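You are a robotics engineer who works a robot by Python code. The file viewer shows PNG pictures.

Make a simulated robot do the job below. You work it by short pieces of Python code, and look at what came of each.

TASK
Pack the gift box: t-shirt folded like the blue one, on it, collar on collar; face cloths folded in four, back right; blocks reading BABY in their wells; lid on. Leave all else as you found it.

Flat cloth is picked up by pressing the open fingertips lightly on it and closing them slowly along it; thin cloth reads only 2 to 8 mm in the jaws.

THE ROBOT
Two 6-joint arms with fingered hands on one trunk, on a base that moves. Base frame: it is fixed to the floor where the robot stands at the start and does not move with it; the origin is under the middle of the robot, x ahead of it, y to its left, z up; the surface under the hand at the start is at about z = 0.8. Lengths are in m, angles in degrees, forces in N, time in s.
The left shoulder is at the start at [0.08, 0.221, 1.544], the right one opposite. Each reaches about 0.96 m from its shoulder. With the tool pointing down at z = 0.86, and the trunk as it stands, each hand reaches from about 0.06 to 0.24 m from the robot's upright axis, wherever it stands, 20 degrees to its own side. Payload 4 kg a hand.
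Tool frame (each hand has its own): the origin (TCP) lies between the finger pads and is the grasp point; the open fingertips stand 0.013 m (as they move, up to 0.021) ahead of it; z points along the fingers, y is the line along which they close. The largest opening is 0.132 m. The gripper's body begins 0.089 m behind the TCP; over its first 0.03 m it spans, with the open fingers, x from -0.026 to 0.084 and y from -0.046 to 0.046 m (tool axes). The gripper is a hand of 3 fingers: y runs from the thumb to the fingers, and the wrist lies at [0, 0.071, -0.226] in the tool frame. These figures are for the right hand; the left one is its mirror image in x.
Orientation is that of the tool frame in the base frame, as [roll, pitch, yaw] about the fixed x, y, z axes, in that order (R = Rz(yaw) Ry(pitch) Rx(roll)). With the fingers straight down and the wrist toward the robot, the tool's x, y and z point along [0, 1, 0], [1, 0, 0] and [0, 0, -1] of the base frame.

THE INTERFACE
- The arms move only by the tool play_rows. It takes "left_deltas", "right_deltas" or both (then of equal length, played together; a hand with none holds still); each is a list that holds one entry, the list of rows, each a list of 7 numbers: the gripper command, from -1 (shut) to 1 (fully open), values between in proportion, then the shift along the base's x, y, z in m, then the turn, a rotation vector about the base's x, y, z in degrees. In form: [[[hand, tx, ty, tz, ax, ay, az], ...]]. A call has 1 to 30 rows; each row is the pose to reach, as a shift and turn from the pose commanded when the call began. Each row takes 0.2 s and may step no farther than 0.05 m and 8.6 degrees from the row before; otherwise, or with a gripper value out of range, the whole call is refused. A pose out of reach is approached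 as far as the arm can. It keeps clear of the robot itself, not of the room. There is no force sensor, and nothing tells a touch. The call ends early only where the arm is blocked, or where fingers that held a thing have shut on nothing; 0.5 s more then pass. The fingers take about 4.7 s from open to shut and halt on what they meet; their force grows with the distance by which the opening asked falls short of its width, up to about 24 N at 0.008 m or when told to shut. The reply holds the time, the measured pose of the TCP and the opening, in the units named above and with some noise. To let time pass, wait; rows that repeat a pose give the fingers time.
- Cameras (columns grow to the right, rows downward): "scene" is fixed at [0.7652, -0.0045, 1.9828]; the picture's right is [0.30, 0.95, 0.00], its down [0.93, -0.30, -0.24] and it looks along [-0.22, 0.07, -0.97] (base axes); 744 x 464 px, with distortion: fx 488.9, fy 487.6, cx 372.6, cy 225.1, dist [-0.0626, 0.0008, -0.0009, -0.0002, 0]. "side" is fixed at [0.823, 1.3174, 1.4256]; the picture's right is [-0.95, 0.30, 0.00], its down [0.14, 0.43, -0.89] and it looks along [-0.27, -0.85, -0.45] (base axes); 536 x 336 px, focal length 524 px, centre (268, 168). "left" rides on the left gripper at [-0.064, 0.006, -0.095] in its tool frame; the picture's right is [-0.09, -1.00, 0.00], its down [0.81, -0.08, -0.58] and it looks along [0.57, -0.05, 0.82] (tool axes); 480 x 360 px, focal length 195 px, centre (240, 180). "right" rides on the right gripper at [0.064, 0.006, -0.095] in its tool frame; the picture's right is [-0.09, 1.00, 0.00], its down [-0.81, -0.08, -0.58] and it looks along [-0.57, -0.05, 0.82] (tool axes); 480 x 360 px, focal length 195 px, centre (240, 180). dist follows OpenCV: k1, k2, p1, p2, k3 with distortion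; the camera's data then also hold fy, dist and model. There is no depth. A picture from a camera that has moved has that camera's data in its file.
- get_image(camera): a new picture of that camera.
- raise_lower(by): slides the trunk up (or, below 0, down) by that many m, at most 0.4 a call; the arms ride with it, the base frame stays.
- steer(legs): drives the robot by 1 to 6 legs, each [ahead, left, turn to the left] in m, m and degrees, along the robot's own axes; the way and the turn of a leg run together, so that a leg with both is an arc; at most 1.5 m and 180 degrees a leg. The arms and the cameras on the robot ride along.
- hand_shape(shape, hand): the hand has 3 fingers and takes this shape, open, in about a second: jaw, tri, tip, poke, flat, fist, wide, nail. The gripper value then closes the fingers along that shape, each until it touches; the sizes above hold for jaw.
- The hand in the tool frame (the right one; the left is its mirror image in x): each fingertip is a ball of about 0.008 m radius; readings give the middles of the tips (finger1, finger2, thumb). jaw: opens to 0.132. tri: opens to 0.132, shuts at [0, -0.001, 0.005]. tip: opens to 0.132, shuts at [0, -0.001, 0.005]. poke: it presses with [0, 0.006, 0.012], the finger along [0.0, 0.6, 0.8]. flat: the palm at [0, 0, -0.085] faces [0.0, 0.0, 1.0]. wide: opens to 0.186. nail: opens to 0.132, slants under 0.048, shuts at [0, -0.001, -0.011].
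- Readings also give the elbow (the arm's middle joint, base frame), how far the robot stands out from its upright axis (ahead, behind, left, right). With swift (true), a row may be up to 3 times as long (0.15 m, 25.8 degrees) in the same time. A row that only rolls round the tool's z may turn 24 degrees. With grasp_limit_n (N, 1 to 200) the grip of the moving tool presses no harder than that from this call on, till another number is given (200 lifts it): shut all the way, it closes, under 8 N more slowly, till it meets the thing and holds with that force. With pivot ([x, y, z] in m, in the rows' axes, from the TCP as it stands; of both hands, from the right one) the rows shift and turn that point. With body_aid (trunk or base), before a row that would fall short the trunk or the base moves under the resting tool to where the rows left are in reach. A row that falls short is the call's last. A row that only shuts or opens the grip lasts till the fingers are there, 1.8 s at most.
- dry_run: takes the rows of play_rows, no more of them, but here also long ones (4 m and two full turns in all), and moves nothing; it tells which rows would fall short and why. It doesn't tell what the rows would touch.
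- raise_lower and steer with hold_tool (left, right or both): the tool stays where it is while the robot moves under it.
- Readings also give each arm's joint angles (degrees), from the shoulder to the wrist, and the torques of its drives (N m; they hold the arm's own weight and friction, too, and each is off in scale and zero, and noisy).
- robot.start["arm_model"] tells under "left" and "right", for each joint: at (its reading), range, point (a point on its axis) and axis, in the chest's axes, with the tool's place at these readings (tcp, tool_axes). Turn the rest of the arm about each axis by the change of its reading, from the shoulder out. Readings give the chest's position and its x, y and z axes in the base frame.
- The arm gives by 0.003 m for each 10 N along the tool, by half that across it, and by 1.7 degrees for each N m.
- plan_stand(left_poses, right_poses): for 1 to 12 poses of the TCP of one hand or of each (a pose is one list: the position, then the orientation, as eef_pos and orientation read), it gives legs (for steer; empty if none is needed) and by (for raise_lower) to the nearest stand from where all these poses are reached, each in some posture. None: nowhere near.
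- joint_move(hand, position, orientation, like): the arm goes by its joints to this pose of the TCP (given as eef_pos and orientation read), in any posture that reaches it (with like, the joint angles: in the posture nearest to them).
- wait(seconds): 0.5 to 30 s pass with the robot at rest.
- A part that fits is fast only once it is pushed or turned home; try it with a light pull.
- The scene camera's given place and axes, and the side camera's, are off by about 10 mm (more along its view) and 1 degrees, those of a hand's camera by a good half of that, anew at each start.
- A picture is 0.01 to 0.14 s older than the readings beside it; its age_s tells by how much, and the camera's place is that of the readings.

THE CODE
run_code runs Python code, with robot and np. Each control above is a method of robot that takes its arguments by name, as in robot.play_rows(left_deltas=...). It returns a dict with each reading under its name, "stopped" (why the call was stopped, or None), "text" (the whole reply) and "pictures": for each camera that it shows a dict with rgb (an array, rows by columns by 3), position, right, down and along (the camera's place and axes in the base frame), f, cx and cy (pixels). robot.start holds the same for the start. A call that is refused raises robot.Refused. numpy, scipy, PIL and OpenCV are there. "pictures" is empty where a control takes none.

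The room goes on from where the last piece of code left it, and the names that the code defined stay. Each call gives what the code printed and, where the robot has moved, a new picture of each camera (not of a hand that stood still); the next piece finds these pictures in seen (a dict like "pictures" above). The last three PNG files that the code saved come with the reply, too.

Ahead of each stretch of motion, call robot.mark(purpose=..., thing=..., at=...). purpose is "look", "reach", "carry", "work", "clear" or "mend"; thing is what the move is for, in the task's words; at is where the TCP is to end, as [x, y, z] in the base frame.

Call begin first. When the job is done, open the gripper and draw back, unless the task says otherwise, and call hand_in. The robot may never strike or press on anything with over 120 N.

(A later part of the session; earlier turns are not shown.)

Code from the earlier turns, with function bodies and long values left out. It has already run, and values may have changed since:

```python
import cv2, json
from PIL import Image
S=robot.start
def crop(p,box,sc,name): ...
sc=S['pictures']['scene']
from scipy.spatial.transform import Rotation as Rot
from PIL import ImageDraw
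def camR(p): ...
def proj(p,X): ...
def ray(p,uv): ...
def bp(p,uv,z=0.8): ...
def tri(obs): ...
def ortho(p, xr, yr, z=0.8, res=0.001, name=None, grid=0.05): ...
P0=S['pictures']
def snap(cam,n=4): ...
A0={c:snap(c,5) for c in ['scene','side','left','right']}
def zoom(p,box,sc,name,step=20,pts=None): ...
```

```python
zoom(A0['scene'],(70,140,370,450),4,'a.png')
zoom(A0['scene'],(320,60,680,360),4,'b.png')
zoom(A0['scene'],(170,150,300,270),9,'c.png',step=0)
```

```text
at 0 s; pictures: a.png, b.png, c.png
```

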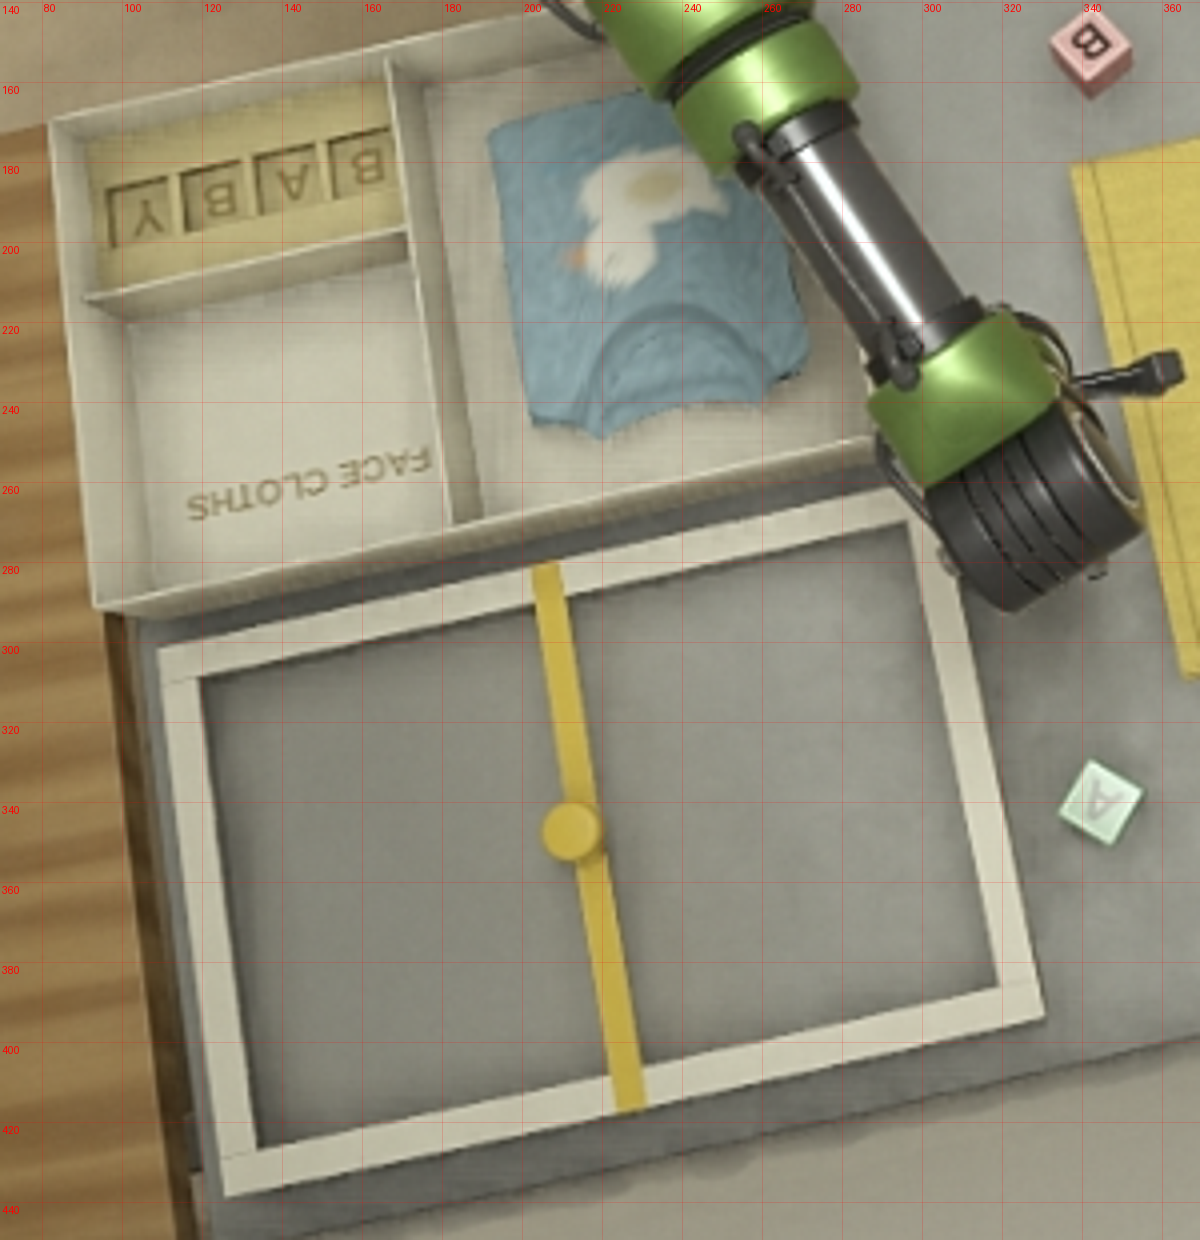

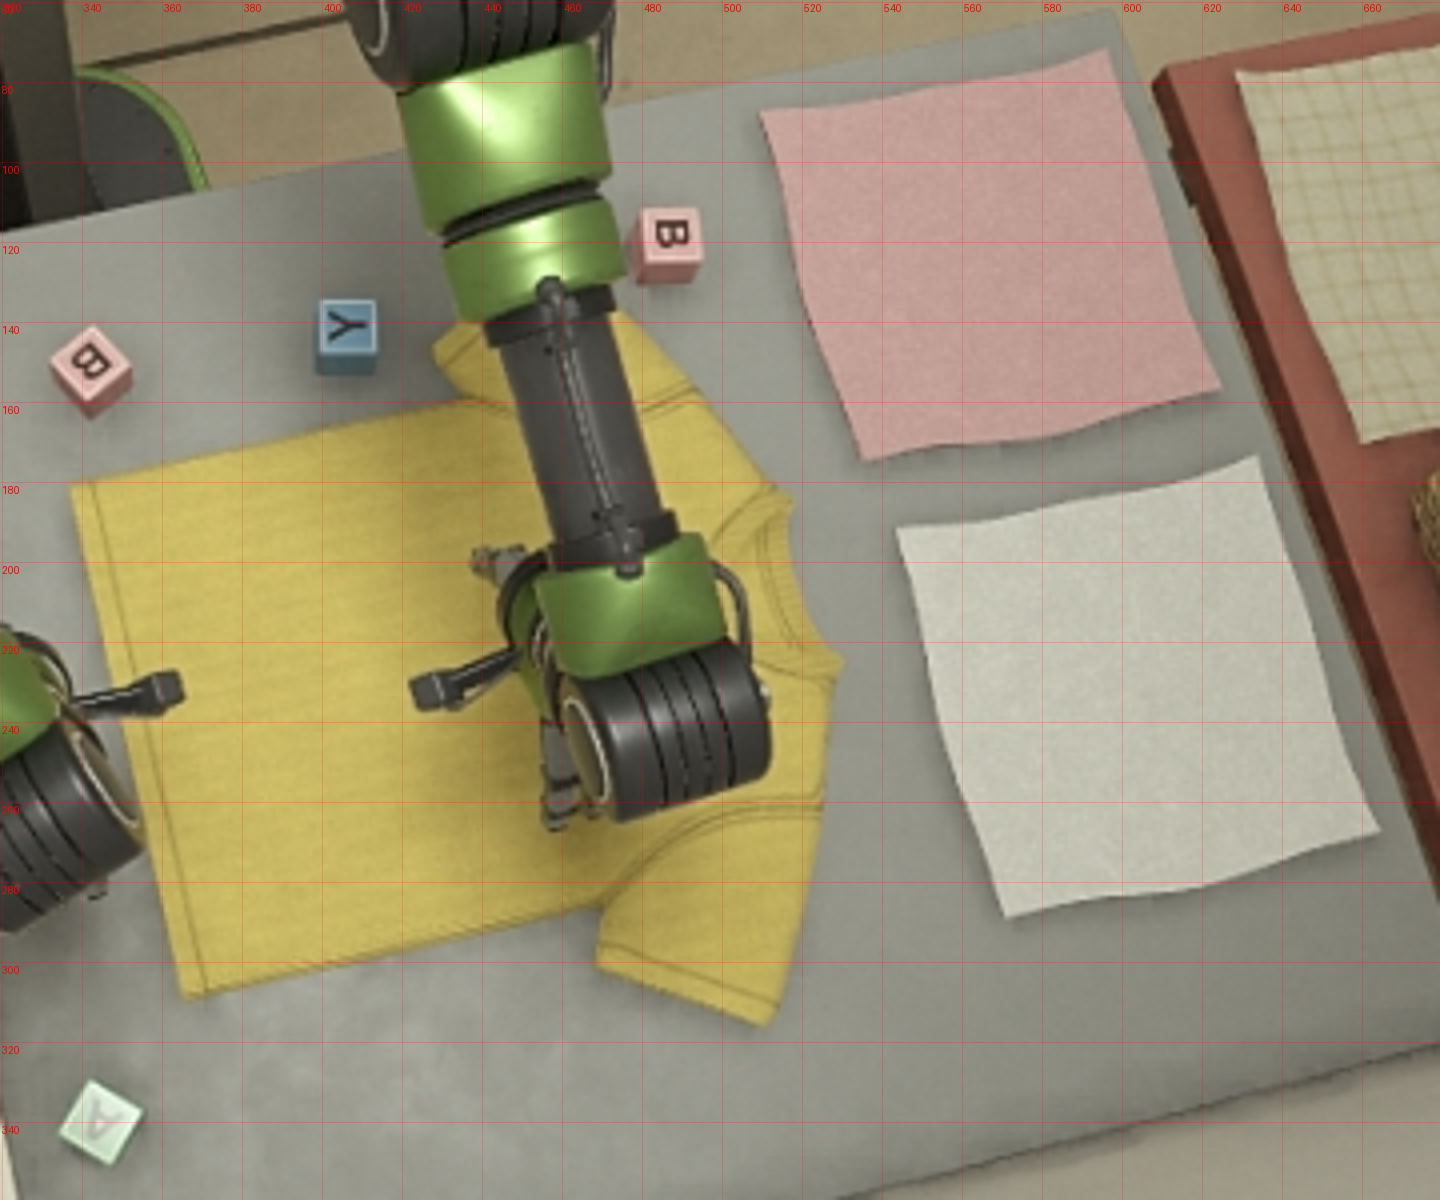

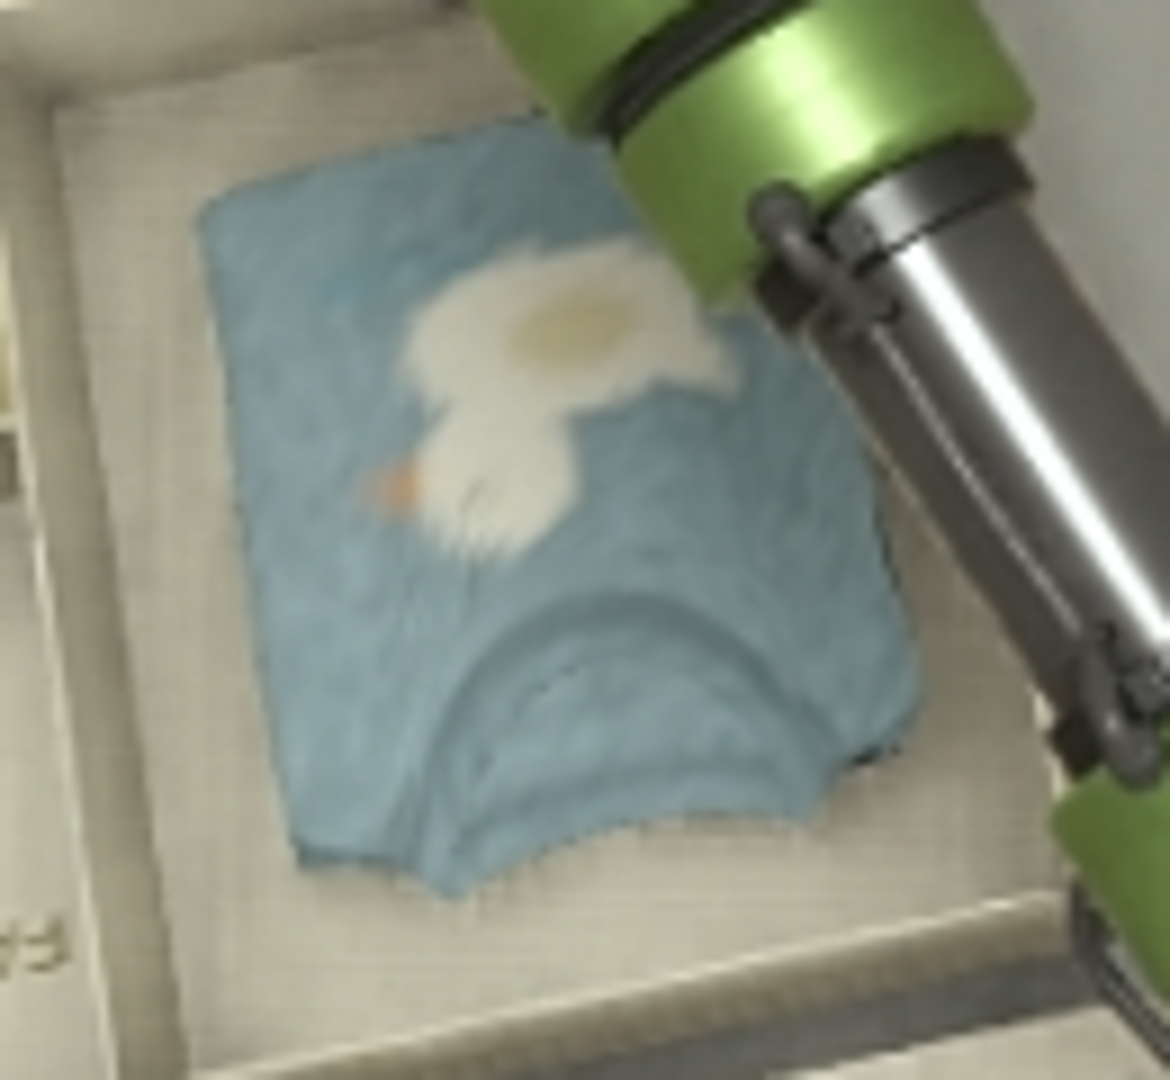

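```python
from scipy.optimize import least_squares
OBS={
'right':dict(hemN=(40.5,64.5),hemF=(393.2,59.5),A1=(422.2,135.5),A2=(466.5,107.8),A3=(477.5,133.2),A4=(435.8,157.8),lidNL=(235.5,178.2),lidiNL=(253.5,192.8),lidNR=(240.2,329.5),lidiNR=(248.8,324.5),knob=(328.8,298),rib=(238.8,281.8),boxFL=(214.5,220.8),boxFR=(231.2,354.8),divF=(224.8,311)),
'left':dict(fsl=(84.5,105.2),fsu=(54.8,169.8),colF=(209.5,241.8),colN=(271.8,247.2),nsl=(429.8,162.8),eye=(238.5,193.8),tail=(299.2,193.8),wNR=(246.5,265.2),pFR=(271.2,265.5),pFL=(244.8,318.5),wNL=(226.5,318.2)),
'side':dict(hemF=(164.4,157.5),hemN=(278.6,144.9),fsl=(151.5,202.4),fsu=(128.4,227.8),colF=(229.2,244.4),colN=(281.8,237.2),nsl=(319.5,182.6),eye=(234.6,211.8),tail=(267.8,203.5),wNR=(272.1,252.4),wFR=(143.2,269.2),pFR=(294.1,247.2),pNR=(410.1,232.9),pNL=(475.2,312.4),pFL=(333.8,335),tab=(498,321.5),lidFL=(100.9,140.6),lidFR=(106.9,89.8),knob=(153.2,98.9),boxNR=(277.8,64.4),divN=(291.2,83.5),sdR=(250.1,69.5),thumbL=(248.4,146.6)),
'scene':dict(boxNR=(81.8,169.8),boxFR=(93.2,291.2),divN=(166.5,154.2),divF=(182.5,270.8),sdR=(90.5,214.2),lidNR=(108.8,301.5),lidFR=(125.8,438.5),lidFL=(330.8,393.2),lidiNL=(296,269.8),lidiNR=(119,309),knob=(212,347.2),rib=(205.8,280.2),A1=(342.5,329.2),A2=(355.5,337.8),A3=(347,351),A4=(334,342.2),hemN=(337.2,181),hemF=(365.5,309.5),fsl=(468.2,301),fsu=(511.8,316),colF=(530.8,224.5),colN=(517.8,184.8),nsl=(427.2,147),wNR=(543.5,191.5),wFR=(570.8,288.8),wNL=(633.8,173.2),pNR=(509.5,87.5),pNL=(596,71.8),pFL=(624.8,156.2),pFR=(535.2,174.8),tab=(597.8,61.5))}
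def adj(p,d):
    q=dict(p); R=Rot.from_rotvec(d[3:]).as_matrix()
    q['position']=p['position']+d[:3]
    for k in('right','down','along'): q[k]=R@p[k]
    return q
def toolR(o): return Rot.from_euler('xyz',o,degrees=True).as_matrix()
names=sorted({k for c in OBS for k in OBS[c] if sum(k in OBS[d] for d in OBS)>1})
cams=['scene','side','left','right']
X0=np.array([tri([(A0[c],OBS[c][k]) for c in cams if k in OBS[c]])[0] for k in names])
tipL=np.array(S['left_eef_pos'])+np.array(S['left_fingertips'])@toolR(S['left_orientation']).T
tipR=np.array(S['right_eef_pos'])+np.array(S['right_fingertips'])@toolR(S['right_orientation']).T
for c,t in(('left',tipL),('right',tipR),('side',tipL),('scene',tipL)): print(c,proj(A0[c],t))
groups=[['hemN','hemF','fsl','fsu','nsl'],['wNR','wFR','wNL','pNR','pNL','pFL','pFR'],['lidNR','lidFR','lidFL','lidiNL','lidiNR'],['boxNR','boxFR','divN','divF'],['A1','A2','A3','A4']]
def res(v):
    D=v[:24].reshape(4,6);X=dict(zip(names,v[24:].reshape(-1,3)));r=[]
    for i,c in enumerate(cams):
        q=adj(A0[c],D[i])
        for k,uv in OBS[c].items():
            if k in X: r+=list((proj(q,X[k])-uv)/0.7)
            if k=='thumbL': r+=list((proj(q,tipL[2])-uv)/1.0)
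        s=(0.01,0.017) if i<2 else (0.003,0.009)
        r+=list(D[i,:3]/s[0])+list(D[i,3:]/s[1])
    for g in groups:
        z=np.array([X[k][2] for k in g]); r+=list((z-z.mean())/0.0015)
    return np.array(r)
sol=least_squares(res,np.r_[np.zeros(24),X0.ravel()],loss='soft_l1')
D=sol.x[:24].reshape(4,6);XX=dict(zip(names,sol.x[24:].reshape(-1,3)))
print(np.c_[D[:,:3],np.degrees(D[:,3:])], np.sqrt(np.mean(sol.fun**2)))
for k in names: print(k,XX[k],[ (c,np.round(proj(adj(A0[c],D[i]),XX[k])-OBS[c][k],1).tolist()) for i,c in enumerate(cams) if k in OBS[c]])
```

```text
left [[108.1098 140.878 ]
 [120.0562 177.6278]
 [361.7524 180.7047]]
right [[370.8415 142.773 ]
 [358.5093 179.1752]
 [120.5318 181.2623]]
side [[183.2539 153.8013]
 [185.1287 158.1426]
 [246.8792 146.975 ]]
scene [[452.3854 272.5344]
 [462.8043 269.0923]
 [435.2023 208.5809]]
[[ 0.0057 -0.0112  0.0003 -0.363  -0.6372  0.3103]
 [-0.0001 -0.0042  0.0013  0.1427 -0.4755 -0.0235]
 [ 0.0002 -0.0008  0.0017 -0.0354  0.3221  0.4417]
 [-0.0025  0.0011  0.0006  0.13    0.0923 -0.1228]] 0.5507195533981156
A1 [ 0.733  -0.0806  0.8352] [('scene', [-0.4, -0.2]), ('right', [0.1, -0.1])]
A2 [ 0.7609 -0.0571  0.8353] [('scene', [-0.1, -0.1]), ('right', [0.1, 0.0])]
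A3 [ 0.7843 -0.0832  0.8356] [('scene', [0.5, 0.1]), ('right', [-0.1, 0.1])]
A4 [ 0.7566 -0.1069  0.8361] [('scene', [0.1, 0.2]), ('right', [-0.1, -0.1])]
boxFR [ 0.4825 -0.6109  0.8652] [('scene', [-0.2, 0.2]), ('right', [-0.2, -2.0])]
boxNR [ 0.1755 -0.588   0.862 ] [('scene', [-0.1, 0.3]), ('side', [0.5, 0.6])]
colF [0.6296 0.4396 0.8018] [('scene', [0.4, 0.4]), ('side', [0.8, -0.3]), ('left', [-0.1, -0.2])]
colN [0.5198 0.4469 0.8003] [('scene', [0.1, -0.6]), ('side', [-0.1, -0.1]), ('left', [-0.1, -0.2])]
divF [ 0.4964 -0.3975  0.858 ] [('scene', [0.4, 0.1]), ('right', [-0.1, 1.0])]
divN [ 0.2003 -0.3736  0.8606] [('scene', [0.1, -0.0]), ('side', [-0.0, -1.7])]
eye [0.5903 0.3269 0.8062] [('side', [0.1, -0.0]), ('left', [-0.1, -0.0])]
fsl [0.7595 0.2258 0.8044] [('scene', [0.5, -0.1]), ('side', [2.0, 0.5]), ('left', [-0.2, -0.2])]
fsu [0.8248 0.312  0.8036] [('scene', [-0.3, 0.1]), ('side', [-0.6, -0.4]), ('left', [0.2, 0.2])]
hemF [ 0.7035 -0.0165  0.8037] [('scene', [-0.3, -0.4]), ('side', [-0.8, -0.2]), ('right', [-0.0, -0.1])]
hemN [0.3767 0.0107 0.8046] [('scene', [0.0, 0.3]), ('side', [0.5, 0.2]), ('right', [0.0, 0.0])]
knob [ 0.6855 -0.3745  0.8513] [('scene', [0.0, -0.1]), ('side', [-0.2, 0.2]), ('right', [-0.0, 0.1])]
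lidFL [ 0.8633 -0.1479  0.8206] [('scene', [-0.1, -0.0]), ('side', [-0.0, 0.3])]
lidFR [ 0.826  -0.6264  0.8201] [('scene', [0.1, 0.1]), ('side', [0.1, -0.2])]
lidNR [ 0.5063 -0.6014  0.8206] [('scene', [-0.1, -0.1]), ('right', [0.1, -0.2])]
lidiNL [ 0.5661 -0.1478  0.8207] [('scene', [-0.3, 0.2]), ('right', [-0.1, -0.2])]
lidiNR [ 0.5307 -0.5807  0.8191] [('scene', [0.1, -0.2]), ('right', [0.2, 0.7])]
nsl [0.3558 0.257  0.8039] [('scene', [-0.4, -0.2]), ('side', [-0.5, 0.3]), ('left', [0.1, 0.2])]
pFL [0.5335 0.7425 0.8056] [('scene', [0.1, 0.2]), ('side', [-0.0, 0.0]), ('left', [0.3, -0.1])]
pFR [0.511  0.4964 0.8054] [('scene', [-0.0, 0.2]), ('side', [-0.3, 0.2]), ('left', [0.4, 0.2])]
pNL [0.2848 0.7692 0.8053] [('scene', [0.0, -0.2]), ('side', [-0.1, 0.0])]
pNR [0.2607 0.5237 0.8051] [('scene', [0.1, -0.2]), ('side', [-0.1, -0.1])]
rib [ 0.5262 -0.3612  0.8219] [('scene', [0.0, 0.0]), ('right', [-0.0, 0.0])]
sdR [ 0.2912 -0.5891  0.8544] [('scene', [-0.0, -0.2]), ('side', [-0.3, 0.1])]
tab [0.2548 0.7922 0.797 ] [('scene', [-0.0, 0.3]), ('side', [0.1, -0.1])]
tail [0.5081 0.3178 0.8078] [('side', [0.4, -0.2]), ('left', [-0.2, -0.1])]
wFR [0.808  0.4729 0.8056] [('scene', [-0.0, 0.0]), ('side', [0.0, 0.1])]
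wNL [0.5824 0.746  0.8053] [('scene', [-0.1, -0.1]), ('left', [-0.2, 0.0])]
wNR [0.5584 0.4995 0.8056] [('scene', [-0.3, 0.1]), ('side', [-0.1, 0.2]), ('left', [0.1, 0.2])]
at 0 s; pictures: none, as the robot has not moved
```

```python
DC={'scene':D[0].copy(),'side':D[1].copy()}
Dt={}
for i,h in ((2,'left'),(3,'right')):
    R=toolR(S[h+'_orientation']); Dt[h]=np.r_[R.T@D[i,:3],R.T@D[i,3:]]
NOM={'left':A0['left'],'right':A0['right']}
def fix(c,p):
    if c in DC: return adj(p,DC[c])
    # tool rotation from camera axes
    Rt=camR(p).T@camR(NOM[c])@toolR(S[c+'_orientation'])
    return adj(p,np.r_[Rt@Dt[c][:3],Rt@Dt[c][3:]])
def cam(c,n=3): return fix(c,snap(c,n))
C0={c:fix(c,A0[c]) for c in A0}
ortho(C0['scene'],(0.13,0.97),(-0.72,0.83),z=0.804,name='a.png');
ortho(C0['scene'],(0.15,0.55),(-0.65,-0.05),z=0.815,res=0.0005,name='b.png');
import inspect
print([m for m in dir(robot) if not m.startswith('_')])
for m in ['play_rows','dry_run','steer','plan_stand','joint_move','hand_shape','mark','raise_lower']:
    f=getattr(robot,m)
    try: print(m,inspect.signature(f),f.__doc__)
    except Exception as e: print(m,e)
```

```text
['Refused', 'start']
play_rows (**given) None
dry_run (**given) None
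steer (**given) None
plan_stand (**given) None
joint_move (**given) None
hand_shape (**given) None
mark (**given) None
raise_lower (**given) None
at 0 s; pictures: a.png, b.png
```

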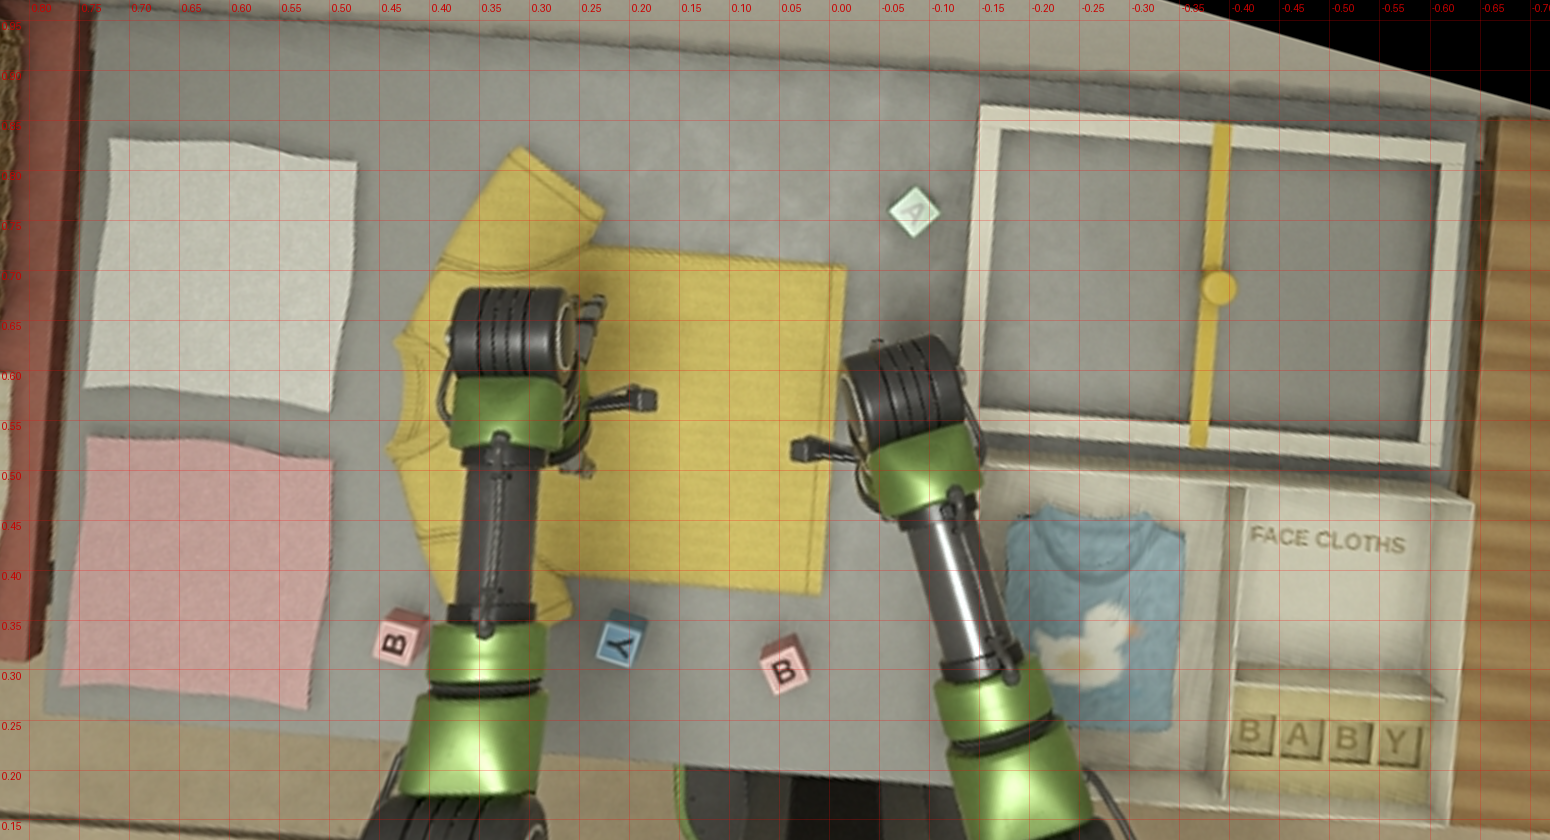

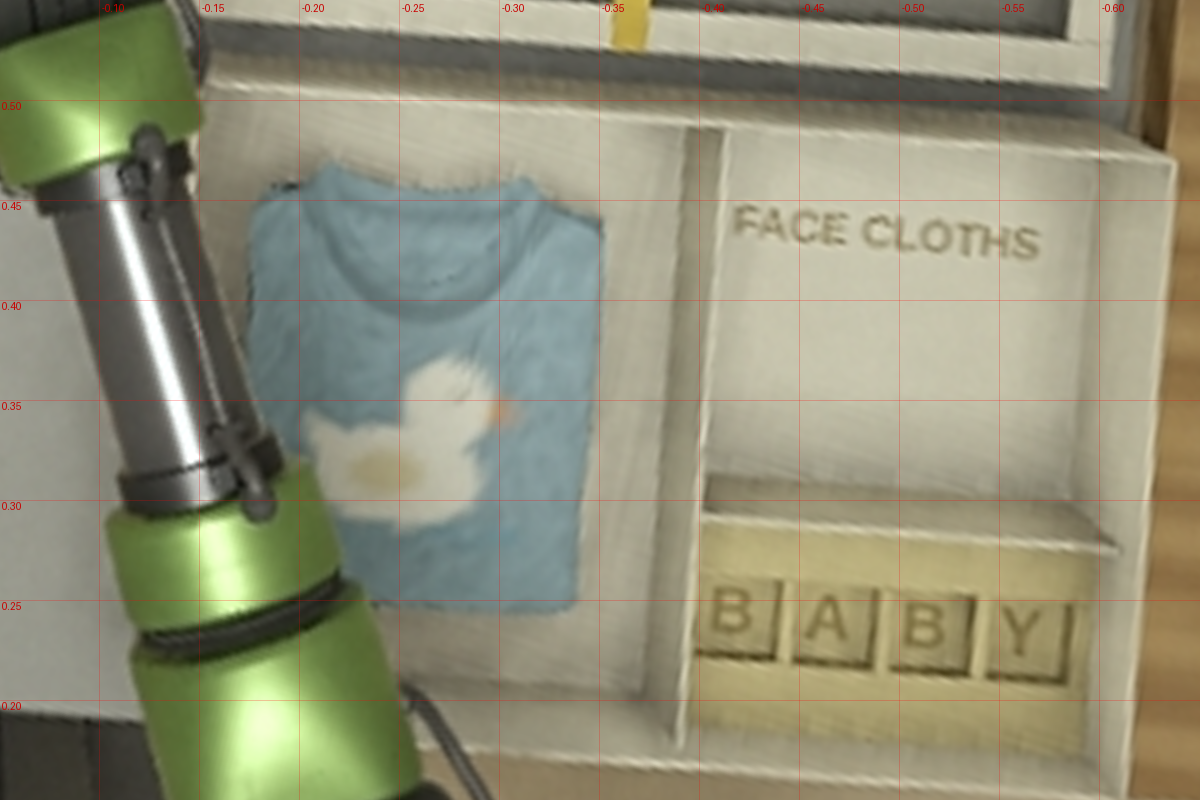

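```python
AM=S['arm_model']
def rodr(a,t):
    K=np.array([[0,-a[2],a[1]],[a[2],0,-a[0]],[-a[1],a[0],0]]); return np.eye(3)+np.sin(t)*K+(1-np.cos(t))*K@K
JI=[0,1,3,4,5,6]
def fk(h,q,full=False):
    m=AM[h];R=np.eye(3);t=np.zeros(3);pts=[];axs=[]
    for j in JI:
        a=np.array(m['axis'][j]);a=a/np.linalg.norm(a);p=np.array(m['point'][j])
        pts.append(R@p+t);axs.append(R@a)
        Rj=rodr(a,np.radians(q[j]-m['at'][j])); t=t+R@(p-Rj@p); R=R@Rj
    T=R@np.array(m['tcp'])+t; Rt=R@np.array(m['tool_axes']).T
    return (T,Rt,np.array(pts),np.array(axs)) if full else (T,Rt)
def chest(st): return np.array(st['chest position']),np.array(st['chest axes']).T
def stand(x,y,hd,z): 
    R=Rot.from_euler('z',hd,degrees=True).as_matrix(); return np.array([x,y,z])+R@[0.0064,-0.0016,0],R@np.array(S['chest axes']).T
def ik(h,P,R,ch,q0,it=60):
    c,Rc=ch;P=Rc.T@(np.array(P)-c);R=Rc.T@R;q=np.array(q0,float);rg=np.array(AM[h]['range'])
    for i in range(it):
        T,Rt,pts,axs=fk(h,q,True)
        e=np.r_[P-T,0.3*Rot.from_matrix(R@Rt.T).as_rotvec()]
        if np.linalg.norm(e)<2e-4:break
        J=np.r_[np.cross(axs,T-pts).T,0.3*axs.T]
        dq=np.degrees(J.T@np.linalg.solve(J@J.T+1e-4*np.eye(6),e)); dq*=min(1,15/np.abs(dq).max())
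        q[JI]+=dq;q=np.clip(q,rg[:,0],rg[:,1])
    return q,np.linalg.norm(e)
def Rz(a): return Rot.from_euler('z',a,degrees=True).as_matrix()
def Rv(ax,a): ax=np.array(ax,float); return Rot.from_rotvec(ax/np.linalg.norm(ax)*np.radians(a)).as_matrix()
R0=np.array([[0,1,0],[1,0,0],[0,0,-1.]])
def down(a): return Rz(a)@R0   # a: heading of the tool's y (thumb->fingers)
for h in('left','right'):
    T,Rt=fk(h,S[h+'_joint angles']);c,Rc=chest(S);print(c+Rc@T,S[h+'_eef_pos'])
for zc in(1.544,1.45,1.35,1.25):
  for a in (0,45,90,135,180,-45,-90):
    out=[]
    for x in np.arange(0.2,0.95,0.05):
        best=None
        for q0 in([0,40,0,40,0,-100,0],[0,20,0,80,30,-60,90],[0,20,0,80,-30,-60,-90],[0,20,0,80,0,-40,165],[0,20,0,80,0,-40,-165]):
            q,e=ik('left',[x,0.22,0.81],down(a),stand(0,0,0,zc),q0)
            if e<1e-3: best=q;break
        out.append('%4d'%best[5] if best is not None else '   .')
    print(zc,'%4d'%a,''.join(out))
```

```text
[0.5968 0.2212 0.9199] [0.6005, 0.2218, 0.918]
[ 0.557  -0.0565  0.9213] [0.5604, -0.056, 0.9195]
1.544    0 -110-112-113-113-112-109-102   .   .   .   .   .   .   .   .
1.544   45 -105-106-106-106-105-103 -98   .   .   .   .   .   .   .   .
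1.544   90  -90 -88 -87 -86 -85 -83 -81 -76   .   .   .   .   .   .   .
1.544  135  -64 -58 -56 -55 -55 -54 -53 -51 -47   .   .   .   .   .   .
1.544  180    .   .   .   .   .   .   .   .   .   .   .   .   .   .   .
1.544  -45 -105-106-106-106-105-102 -98   .   .   .   .   .   .   .   .
1.544  -90  -89 -88 -87 -86 -85 -83 -81 -76   .   .   .   .   .   .   .
1.45    0    .   .   .   .   .   .   .   .-103   .   .   .   .   .   .
1.45   45    .   .   .   .   .   .   .-112-104   .   .   .   .   .   .
1.45   90 -102-100 -99 -98 -98 -96 -95 -92 -88 -80   .   .   .   .   .
1.45  135  -73 -68 -67 -67 -68 -67 -67 -65 -62 -58 -51   .   .   .   .
1.45  180    .   .   .   .   .   .   .   .   .   .   .   .   .   .   .
1.45  -45    .   .   .   .   .   .   .-112-104   .   .   .   .   .   .
1.45  -90 -101 -99 -99 -98 -97 -96 -94 -92 -88 -80   .   .   .   .   .
1.35    0    .   .   .   .   .   .   .   .   .   .   .   .   .   .   .
1.35   45    .   .   .   .   .   .   .   .   .   .   .   .   .   .   .
1.35   90 -114-113-112-111-110-109-107-105-102 -97 -90   .   .   .   .
1.35  135  -84 -80 -80 -81 -82 -81 -81 -79 -77 -73 -69 -61   .   .   .
1.35  180    .   .   .   .   .   .   .   .   .   .   .   .   .   .   .
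1.35  -45    .   .   .   .   .   .   .   .   .-115   .   .   .   .   .
1.35  -90 -114-112-111-111-110-109-107-105-101 -97 -90   .   .   .   .
1.25    0    .   .   .   .   .   .   .   .   .   .   .   .   .   .   .
1.25   45    .   .   .   .   .   .   .   .   .   .   .   .   .   .   .
1.25   90    .   .   .   .   .   .   .   .-113-109-103 -94   .   .   .
1.25  135    .   . -96 -97 -97 -97 -95 -93 -90 -87 -82 -76 -66   .   .
1.25  180    .   .   .   .   .   .   .   .   .   .   .   .   .   .   .
1.25  -45    .   .   .   .   .   .   .   .   .   .   .   .   .   .   .
1.25  -90    .   .   .   .   .   .   .   .-113-109-103 -94   .   .   .
at 0 s; pictures: none, as the robot has not moved
```

```python
from scipy.spatial.transform import Slerp
TH=-4.5
U=Rz(TH)@[1,0,0]; V=Rz(TH)@[0,1,0]; Z=np.array([0,0,1.])
def W(u,v,z): return u*U+v*V+z*Z
def UV(P): P=np.asarray(P); return np.stack([P@U,P@V,P[...,2]],-1)
def ori(a=0,tilt=0,tdir=0):
    # a: heading of tool y in the table frame; fingers lean by tilt toward table heading tdir
    ax=np.cross(Rz(TH+tdir)@[1,0,0],Z)
    return Rv(ax,tilt)@down(TH+a)
print(ori(0,45)[:,2])
ST=S
CMD={h:[np.array(S[h+'_eef_pos']),toolR(S[h+'_orientation']),0.132] for h in('left','right')}
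CMD['left'][1]=R0.astype(float);CMD['right'][1]=R0.astype(float)
def gv(w): return float(np.clip(w/0.066-1,-1,1))
def ang(Ra,Rb): return np.degrees(Rot.from_matrix(Rb@Ra.T).magnitude())
def seg(a,b,n):
    sl=Slerp([0,1],Rot.from_matrix([a[1],b[1]]))
    return [[a[0]+(b[0]-a[0])*t,sl(t).as_matrix(),a[2]+(b[2]-a[2])*t] for t in np.arange(1,n+1)/n]
def plan(wps,step=0.03,rstep=8.0,start=None):
    # wps: list of dict(left=(P,R,w), right=(P,R,w), n=, step=)
    hs=[h for h in('left','right') if any(h in w for w in wps)]
    cur={h:list((start or CMD)[h]) for h in hs}; out={h:[] for h in hs}
    for w in wps:
        tg={h:([cur[h][i] if w[h][i] is None else (np.array(w[h][i],float) if i<2 else w[h][i]) for i in range(3)] if h in w else cur[h]) for h in hs}
        n=max([w.get('n',1)]+[int(np.ceil(max(np.linalg.norm(tg[h][0]-cur[h][0])/w.get('step',step),ang(cur[h][1],tg[h][1])/rstep)-1e-6)) for h in hs])
        for h in hs: out[h]+=seg(cur[h],tg[h],n); cur[h]=tg[h]
    return out
def rows(h,ps):
    P,R,_=CMD[h]
    return [[gv(w)]+[float(x) for x in p-P]+[float(x) for x in Rot.from_matrix(r@R.T).as_rotvec(degrees=True)] for p,r,w in ps]
def rep(r,hs=('left','right')):
    for h in hs:
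        P=np.array(r[h+'_eef_pos']);R=toolR(r[h+'_orientation'])
        print(h,'uvz',UV(P),'err mm',np.round(UV(P-CMD[h][0])*1000,1),'rot %.1f'%ang(R,CMD[h][1]),'gap',r[h+'_finger_gap'],'q',r[h+'_joint angles'])
        print('   tips',r[h+'_fingertips'],'tipz',np.round((P+np.array(r[h+'_fingertips'])@R.T)[:,2],4),'tq',r[h+'_joint torques'])
    print('t',r['clock'],'chest',r['chest position'],'base',r['robot x, y, heading'])
LOG=[]
def play(pl,quiet=False,**kw):
    global ST
    N=len(next(iter(pl.values()))); k=int(np.ceil(N/30)); sz=int(np.ceil(N/k))
    for i in range(0,N,sz):
        r=robot.play_rows(**{h+'_deltas':[rows(h,pl[h][i:i+sz])] for h in pl},**kw); ST=r; LOG.append(r)
        for h in pl: CMD[h]=list(pl[h][i:i+sz][-1])
        if r['stopped']:
            print('STOPPED',r['stopped']); print(r['text']); break
    if not quiet: rep(r,list(pl))
    return r
def go(wps,step=0.03,quiet=False,**kw): return play(plan(wps,step),quiet,**kw)
def dry(wps,step=0.15,rstep=25):
    pl=plan(wps,step,rstep); N=len(next(iter(pl.values())))
    if N>30:
        idx=np.unique(np.round(np.linspace(0,N-1,30)).astype(int)); pl={h:[pl[h][i] for i in idx] for h in pl}
    r=robot.dry_run(**{h+'_deltas':[rows(h,pl[h])] for h in pl}); print(N,r['text']); return r
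vL,vR=0.438,0.064
def both(u,z,tilt,w=None,**k): return dict(left=(W(u,vL,z),ori(0,tilt),w),right=(W(u,vR,z),ori(0,tilt),w),**k)
r=dry([both(0.451,0.85,0,0.05),both(0.451,0.815,0),both(0.46,0.9,15),both(0.47,1.15,45),both(0.65,0.97,45),both(0.49,0.825,45),both(0.43,0.88,45)])
```

```text
[ 0.7049 -0.0555 -0.7071]
11 left hand would fall short: row 5, 6, 7 (row 5: joint 5 at its end (1 is at the shoulder); short by 0.054 m and 6.0 degrees; another posture of the arm reaches the last pose; with body_aid the robot looks for a place from which the rows are in reach)
right hand would fall short: row 5, 6, 7 (row 5: joint 5 at its end (1 is at the shoulder); short by 0.022 m and 2.0 degrees; another posture of the arm reaches the last pose; with body_aid the robot looks for a place from which the rows are in reach)
left fingertips at the last pose, as now bent (base frame): [[0.516, 0.386, 0.93], [0.518, 0.41, 0.93], [0.411, 0.407, 0.826]]
right fingertips at the last pose, as now bent (base frame): [[0.489, 0.037, 0.93], [0.487, 0.013, 0.93], [0.382, 0.033, 0.825]]
at 0 s; pictures: scene, side
```

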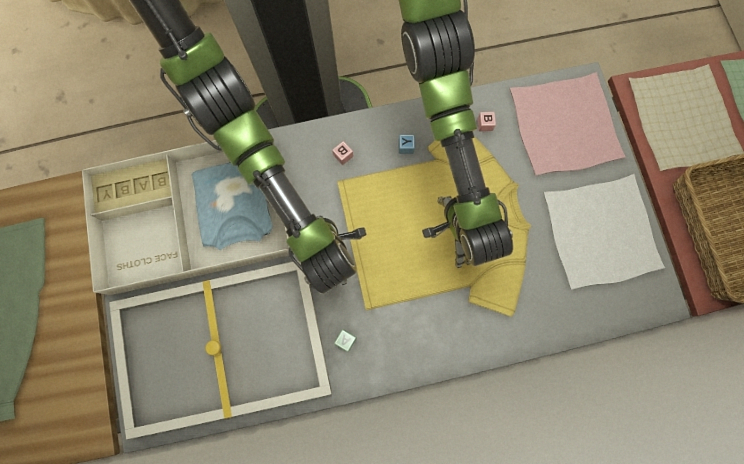

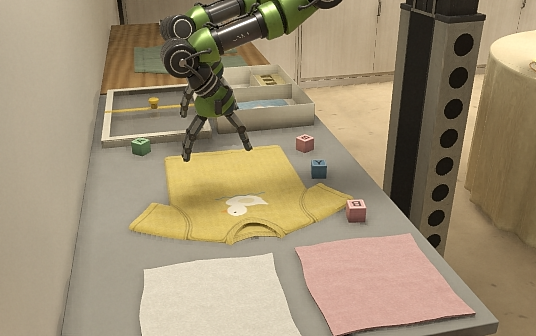

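```python
ch0=chest(S)
for h,v in(('left',vL),('right',vR)):
  for z in(0.815,0.86,0.92,0.98,1.05,1.10,1.15):
    s=''
    for u in(0.45,0.52,0.6,0.68):
        q=np.array(S[h+'_joint angles']); s+=' | u%.2f:'%u
        for t in(0,15,30,45,60,70):
            q2,e=ik(h,W(u,v,z),ori(0,t),ch0,q)
            s+=('%5d'%q2[5] if e<1e-3 else '    .')
    print(h[0],z,s)
```

```text
l 0.815  | u0.45:  -97  -94  -82  -67  -51  -42 | u0.52:    .  -85  -79  -65  -48  -37 | u0.60:    .    .    .  -56  -40  -27 | u0.68:    .    .    .    .    .    .
l 0.86  | u0.45: -110 -103  -91  -75  -59  -49 | u0.52:    .  -98  -88  -74  -57  -46 | u0.60:    .    .  -80  -69  -52  -40 | u0.68:    .    .    .    .  -39  -23
l 0.92  | u0.45:    . -113 -101  -86  -69  -59 | u0.52: -114 -110  -99  -84  -67  -56 | u0.60:    .  -99  -93  -81  -64  -52 | u0.68:    .    .  -74  -72  -58  -46
l 0.98  | u0.45:    .    . -111  -96  -79  -68 | u0.52:    .    . -109  -94  -77  -65 | u0.60:    . -112 -104  -91  -74  -62 | u0.68:    .    .  -94  -84  -69  -57
l 1.05  | u0.45:    .    .    . -107  -90  -79 | u0.52:    .    .    . -106  -89  -77 | u0.60:    .    .    . -102  -86  -74 | u0.68:    . -108 -107  -96  -81  -69
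l 1.1  | u0.45:    .    .    .    .  -99  -87 | u0.52:    .    .    . -114  -97  -85 | u0.60:    .    .    . -110  -94  -82 | u0.68:    .    . -114 -104  -89  -77
l 1.15  | u0.45:    .    .    .    . -108  -95 | u0.52:    .    .    .    . -105  -93 | u0.60:    .    .    .    . -102  -89 | u0.68:    .    .    . -111  -96  -85
r 0.815  | u0.45:  -94  -91  -81  -67  -54  -47 | u0.52:    .  -83  -77  -64  -50  -41 | u0.60:    .    .    .  -56  -41  -28 | u0.68:    .    .    .    .    .    .
r 0.86  | u0.45: -107 -100  -89  -76  -62  -55 | u0.52:    .  -96  -87  -74  -59  -50 | u0.60:    .    .  -79  -69  -54  -43 | u0.68:    .    .    .    .  -40    .
r 0.92  | u0.45:    . -111  -99  -86  -73  -65 | u0.52: -113 -108  -98  -84  -70  -60 | u0.60:    .  -99  -93  -81  -66  -55 | u0.68:    .    .  -78  -73  -59  -48
r 0.98  | u0.45:    .    . -109  -96  -82  -74 | u0.52:    .    . -108  -95  -80  -70 | u0.60: -104 -111 -103  -91  -76  -65 | u0.68:    .    .  -94  -85  -71  -60
r 1.05  | u0.45:    .    .    . -108  -93  -84 | u0.52:    .    .    . -106  -91  -80 | u0.60:    .    . -115 -102  -87  -76 | u0.68:    . -110 -107  -97  -82  -71
r 1.1  | u0.45:    .    .    .    . -102  -92 | u0.52:    .    .    . -114  -99  -88 | u0.60:    .    .    . -110  -95  -84 | u0.68:    .    . -115 -104  -90  -79
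r 1.15  | u0.45:    .    .    .    . -110 -100 | u0.52:    .    .    .    . -107  -96 | u0.60:    .    .    .    . -103  -92 | u0.68:    .    .    . -111  -98  -87
at 0 s; pictures: none, as the robot has not moved
```

```python
robot.mark(purpose='reach',thing='t-shirt',at=[float(x) for x in W(0.451,vL,0.815)])
r=go([both(0.451,0.845,0,0.05,n=15)])
C1={c:cam(c) for c in('left','right','scene','side')}
zoom(C1['left'],(0,0,480,360),2.5,'a.png');zoom(C1['right'],(0,0,480,360),2.5,'b.png')
ortho(C1['scene'],(0.2,0.9),(-0.2,0.6),z=0.804,name='c.png');
```

```text
left uvz [0.4492 0.4373 0.8468] err mm [-1.8 -0.7  1.8] rot 0.3 gap 0.0502 q [20.3, 24.4, 0.0, 47.3, -16.3, -108.3, -24.6]
   tips [[-0.0125, 0.0334, 0.0042], [0.0118, 0.0328, 0.0051], [0.0002, -0.0341, 0.0035]] tipz [0.8425 0.8416 0.8434] tq [0.66, 15.76, -0.29, 7.17, -0.21, -0.65, 0.15]
right uvz [0.4502 0.0636 0.8463] err mm [-0.8 -0.4  1.3] rot 0.2 gap 0.0513 q [-28.8, 25.0, 0.0, 46.0, 21.3, -105.1, 32.2]
   tips [[0.0118, 0.0336, 0.0055], [-0.0115, 0.0326, 0.0048], [0.0009, -0.0334, 0.0042]] tipz [0.8407 0.8414 0.8422] tq [0.24, 22.42, 0.81, 9.47, 0.26, -0.18, 0.08]
t 4.6 chest [0.0041, 0.0015, 1.5438] base [-0.0011, 0.0023, 0.1]
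at 5 s; pictures: scene, right, left, side, a.png, b.png, c.png
```

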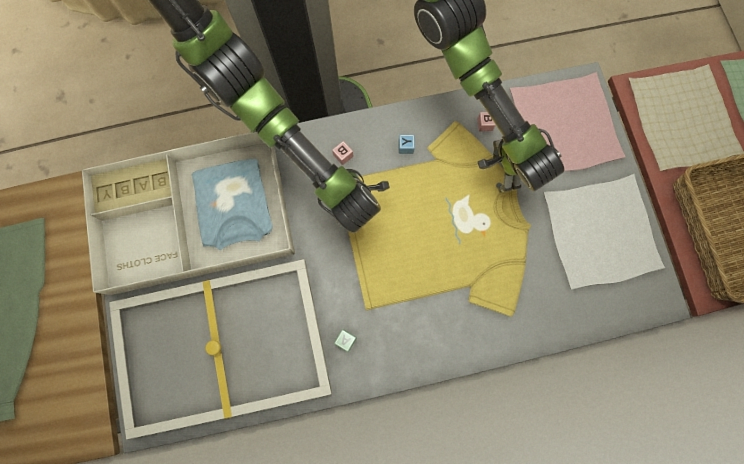

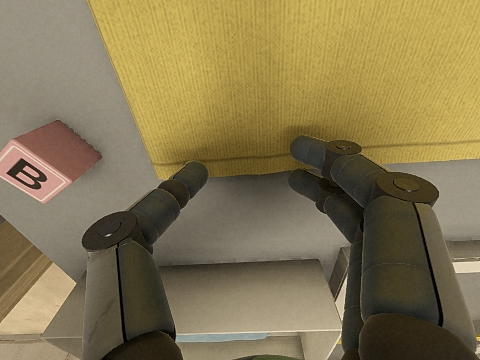

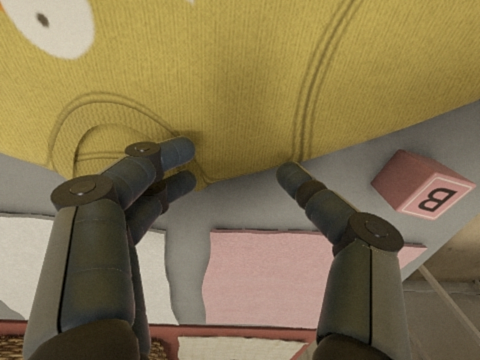

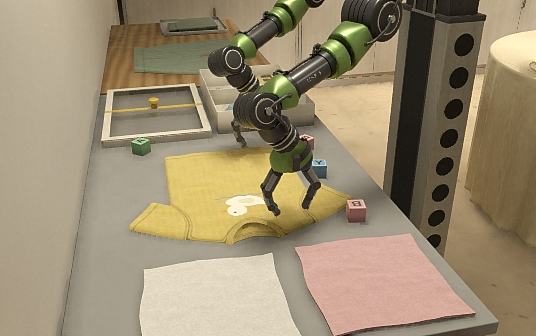

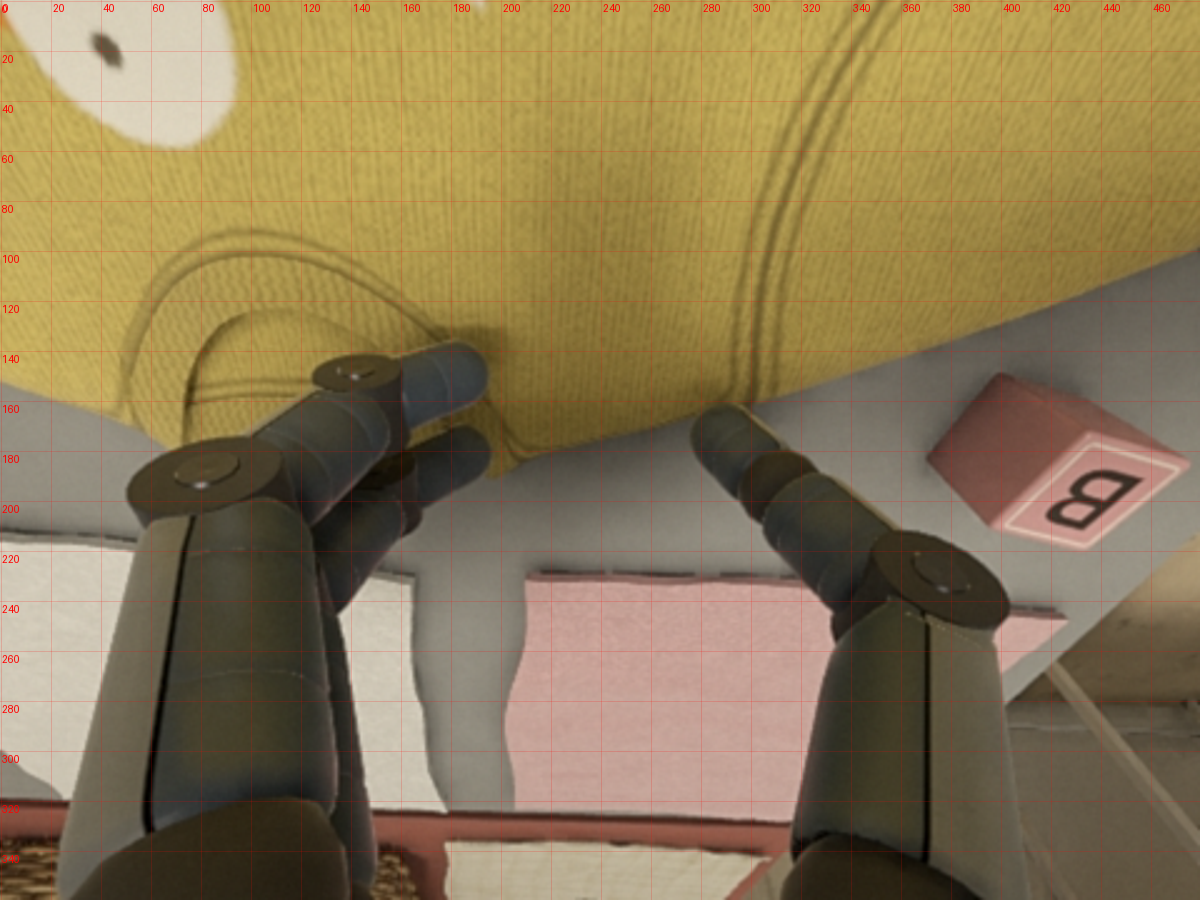

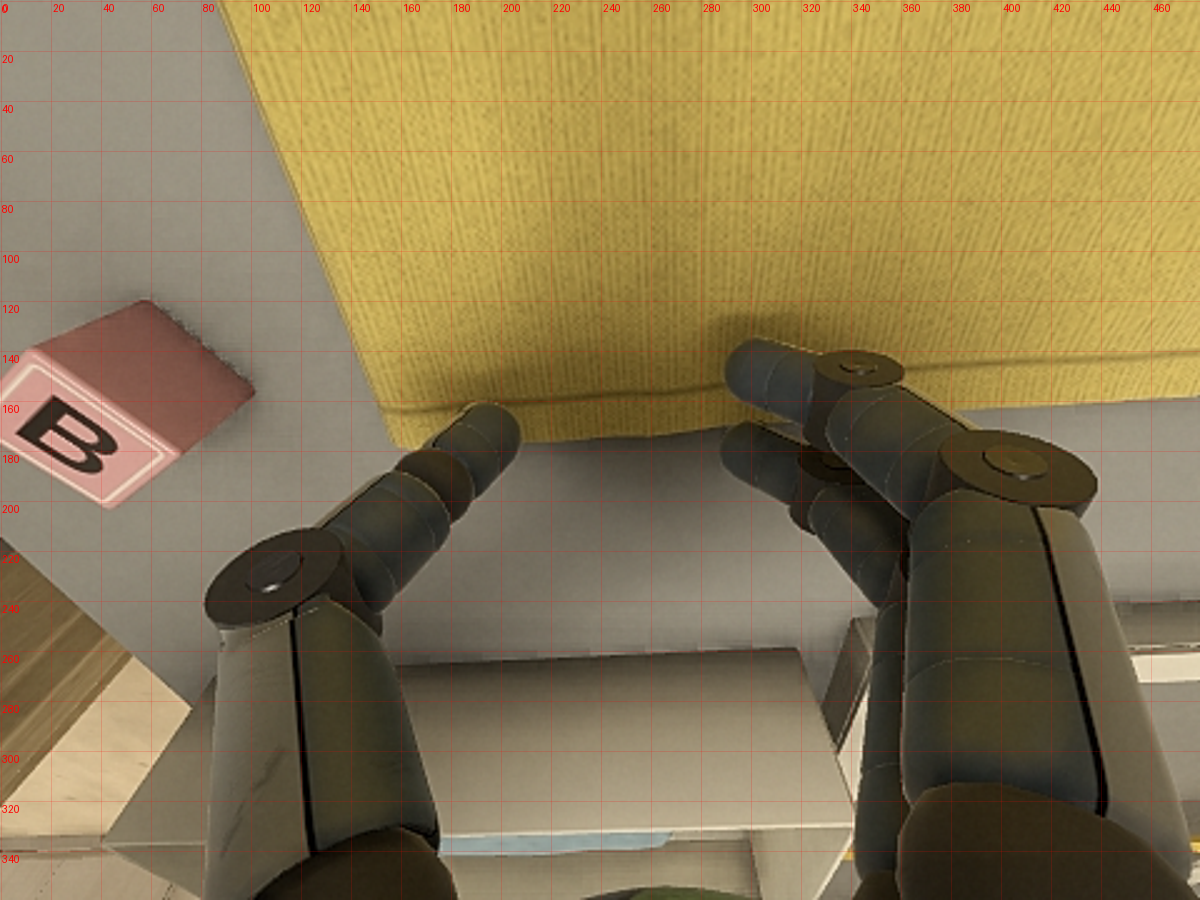

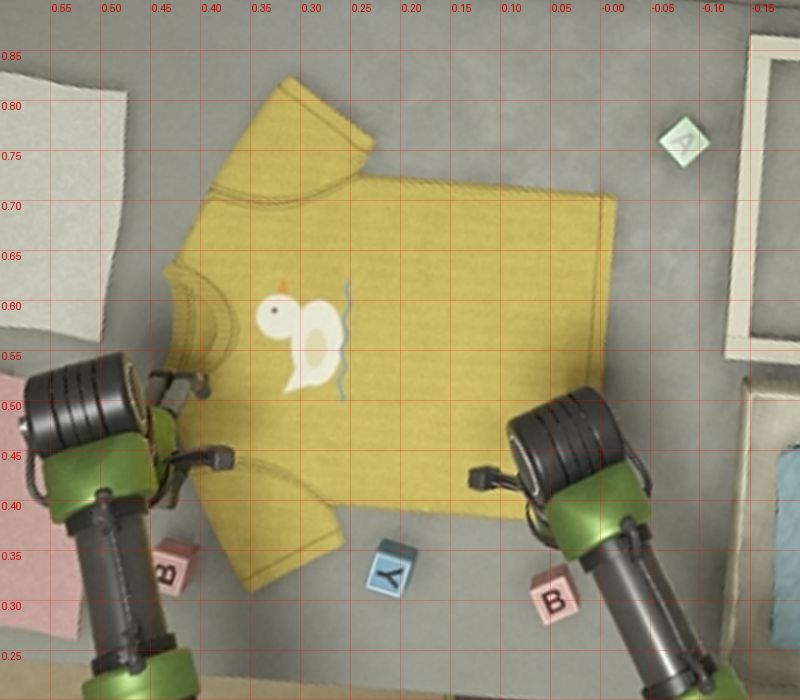

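```python
zoom(C1['scene'],(160,125,320,285),7,'a.png',step=10)
zoom(C1['scene'],(325,100,505,175),8,'b.png',step=10)
def orthoT(p,ur,vr,z=0.8,res=0.001,name=None,grid=0.05,pts=None):
    q=dict(p);R=Rz(-TH)
    for k in('position','right','down','along'): q[k]=R@p[k]
    I=ortho(q,ur,vr,z,res,None,grid)
    if pts is not None:
        d=ImageDraw.Draw(I)
        for u,v in np.reshape(pts,(-1,2)):
            x=(vr[1]-v)/res;y=(ur[1]-u)/res;d.ellipse([x-3,y-3,x+3,y+3],outline=(0,0,255),width=2)
    if name:I.save(name)
    return I
a=orthoT(C1['left'],(0.28,0.64),(0.3,0.56),0.804,0.0005,grid=0.02,pts=[(0.418,vL),(0.484,vL-.012),(0.484,vL+.012)])
b=orthoT(C1['right'],(0.28,0.64),(-0.06,0.2),0.804,0.0005,grid=0.02,pts=[(0.418,vR),(0.484,vR-.012),(0.484,vR+.012)])
def hcat(ims,name):
    I=Image.new('RGB',(sum(i.width for i in ims),max(i.height for i in ims)));x=0
    for i in ims: I.paste(i,(x,0));x+=i.width
    I.save(name)
hcat([a,b],'c.png')
print(tri([(C0['right'],OBS['right']['hemN']),(C1['right'],(157.5,178.5))]))
print(tri([(C0['left'],OBS['left']['eye']),(C1['left'],(42,19.5))]))
print(tri([(C0['left'],OBS['left']['colN']),(C1['left'],(196,190))]))
print(tri([(C0['right'],(220.5,181.8)),(C1['right'],(319,258.5))]))
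```

```text
(array([0.3762, 0.0107, 0.8042]), [array([-0.1,  0.1]), array([ 0.1, -0.1])])
(array([0.5904, 0.3285, 0.8047]), [array([-0.2,  0.2]), array([ 0.5, -0.6])])
(array([0.5196, 0.4484, 0.8003]), [array([-0.2,  0.3]), array([ 0.4, -0.6])])
(array([ 0.5226, -0.1433,  0.7973]), [array([ 0.1, -0.1]), array([-0.1,  0.1])])
at 5 s; pictures: a.png, b.png, c.png
```

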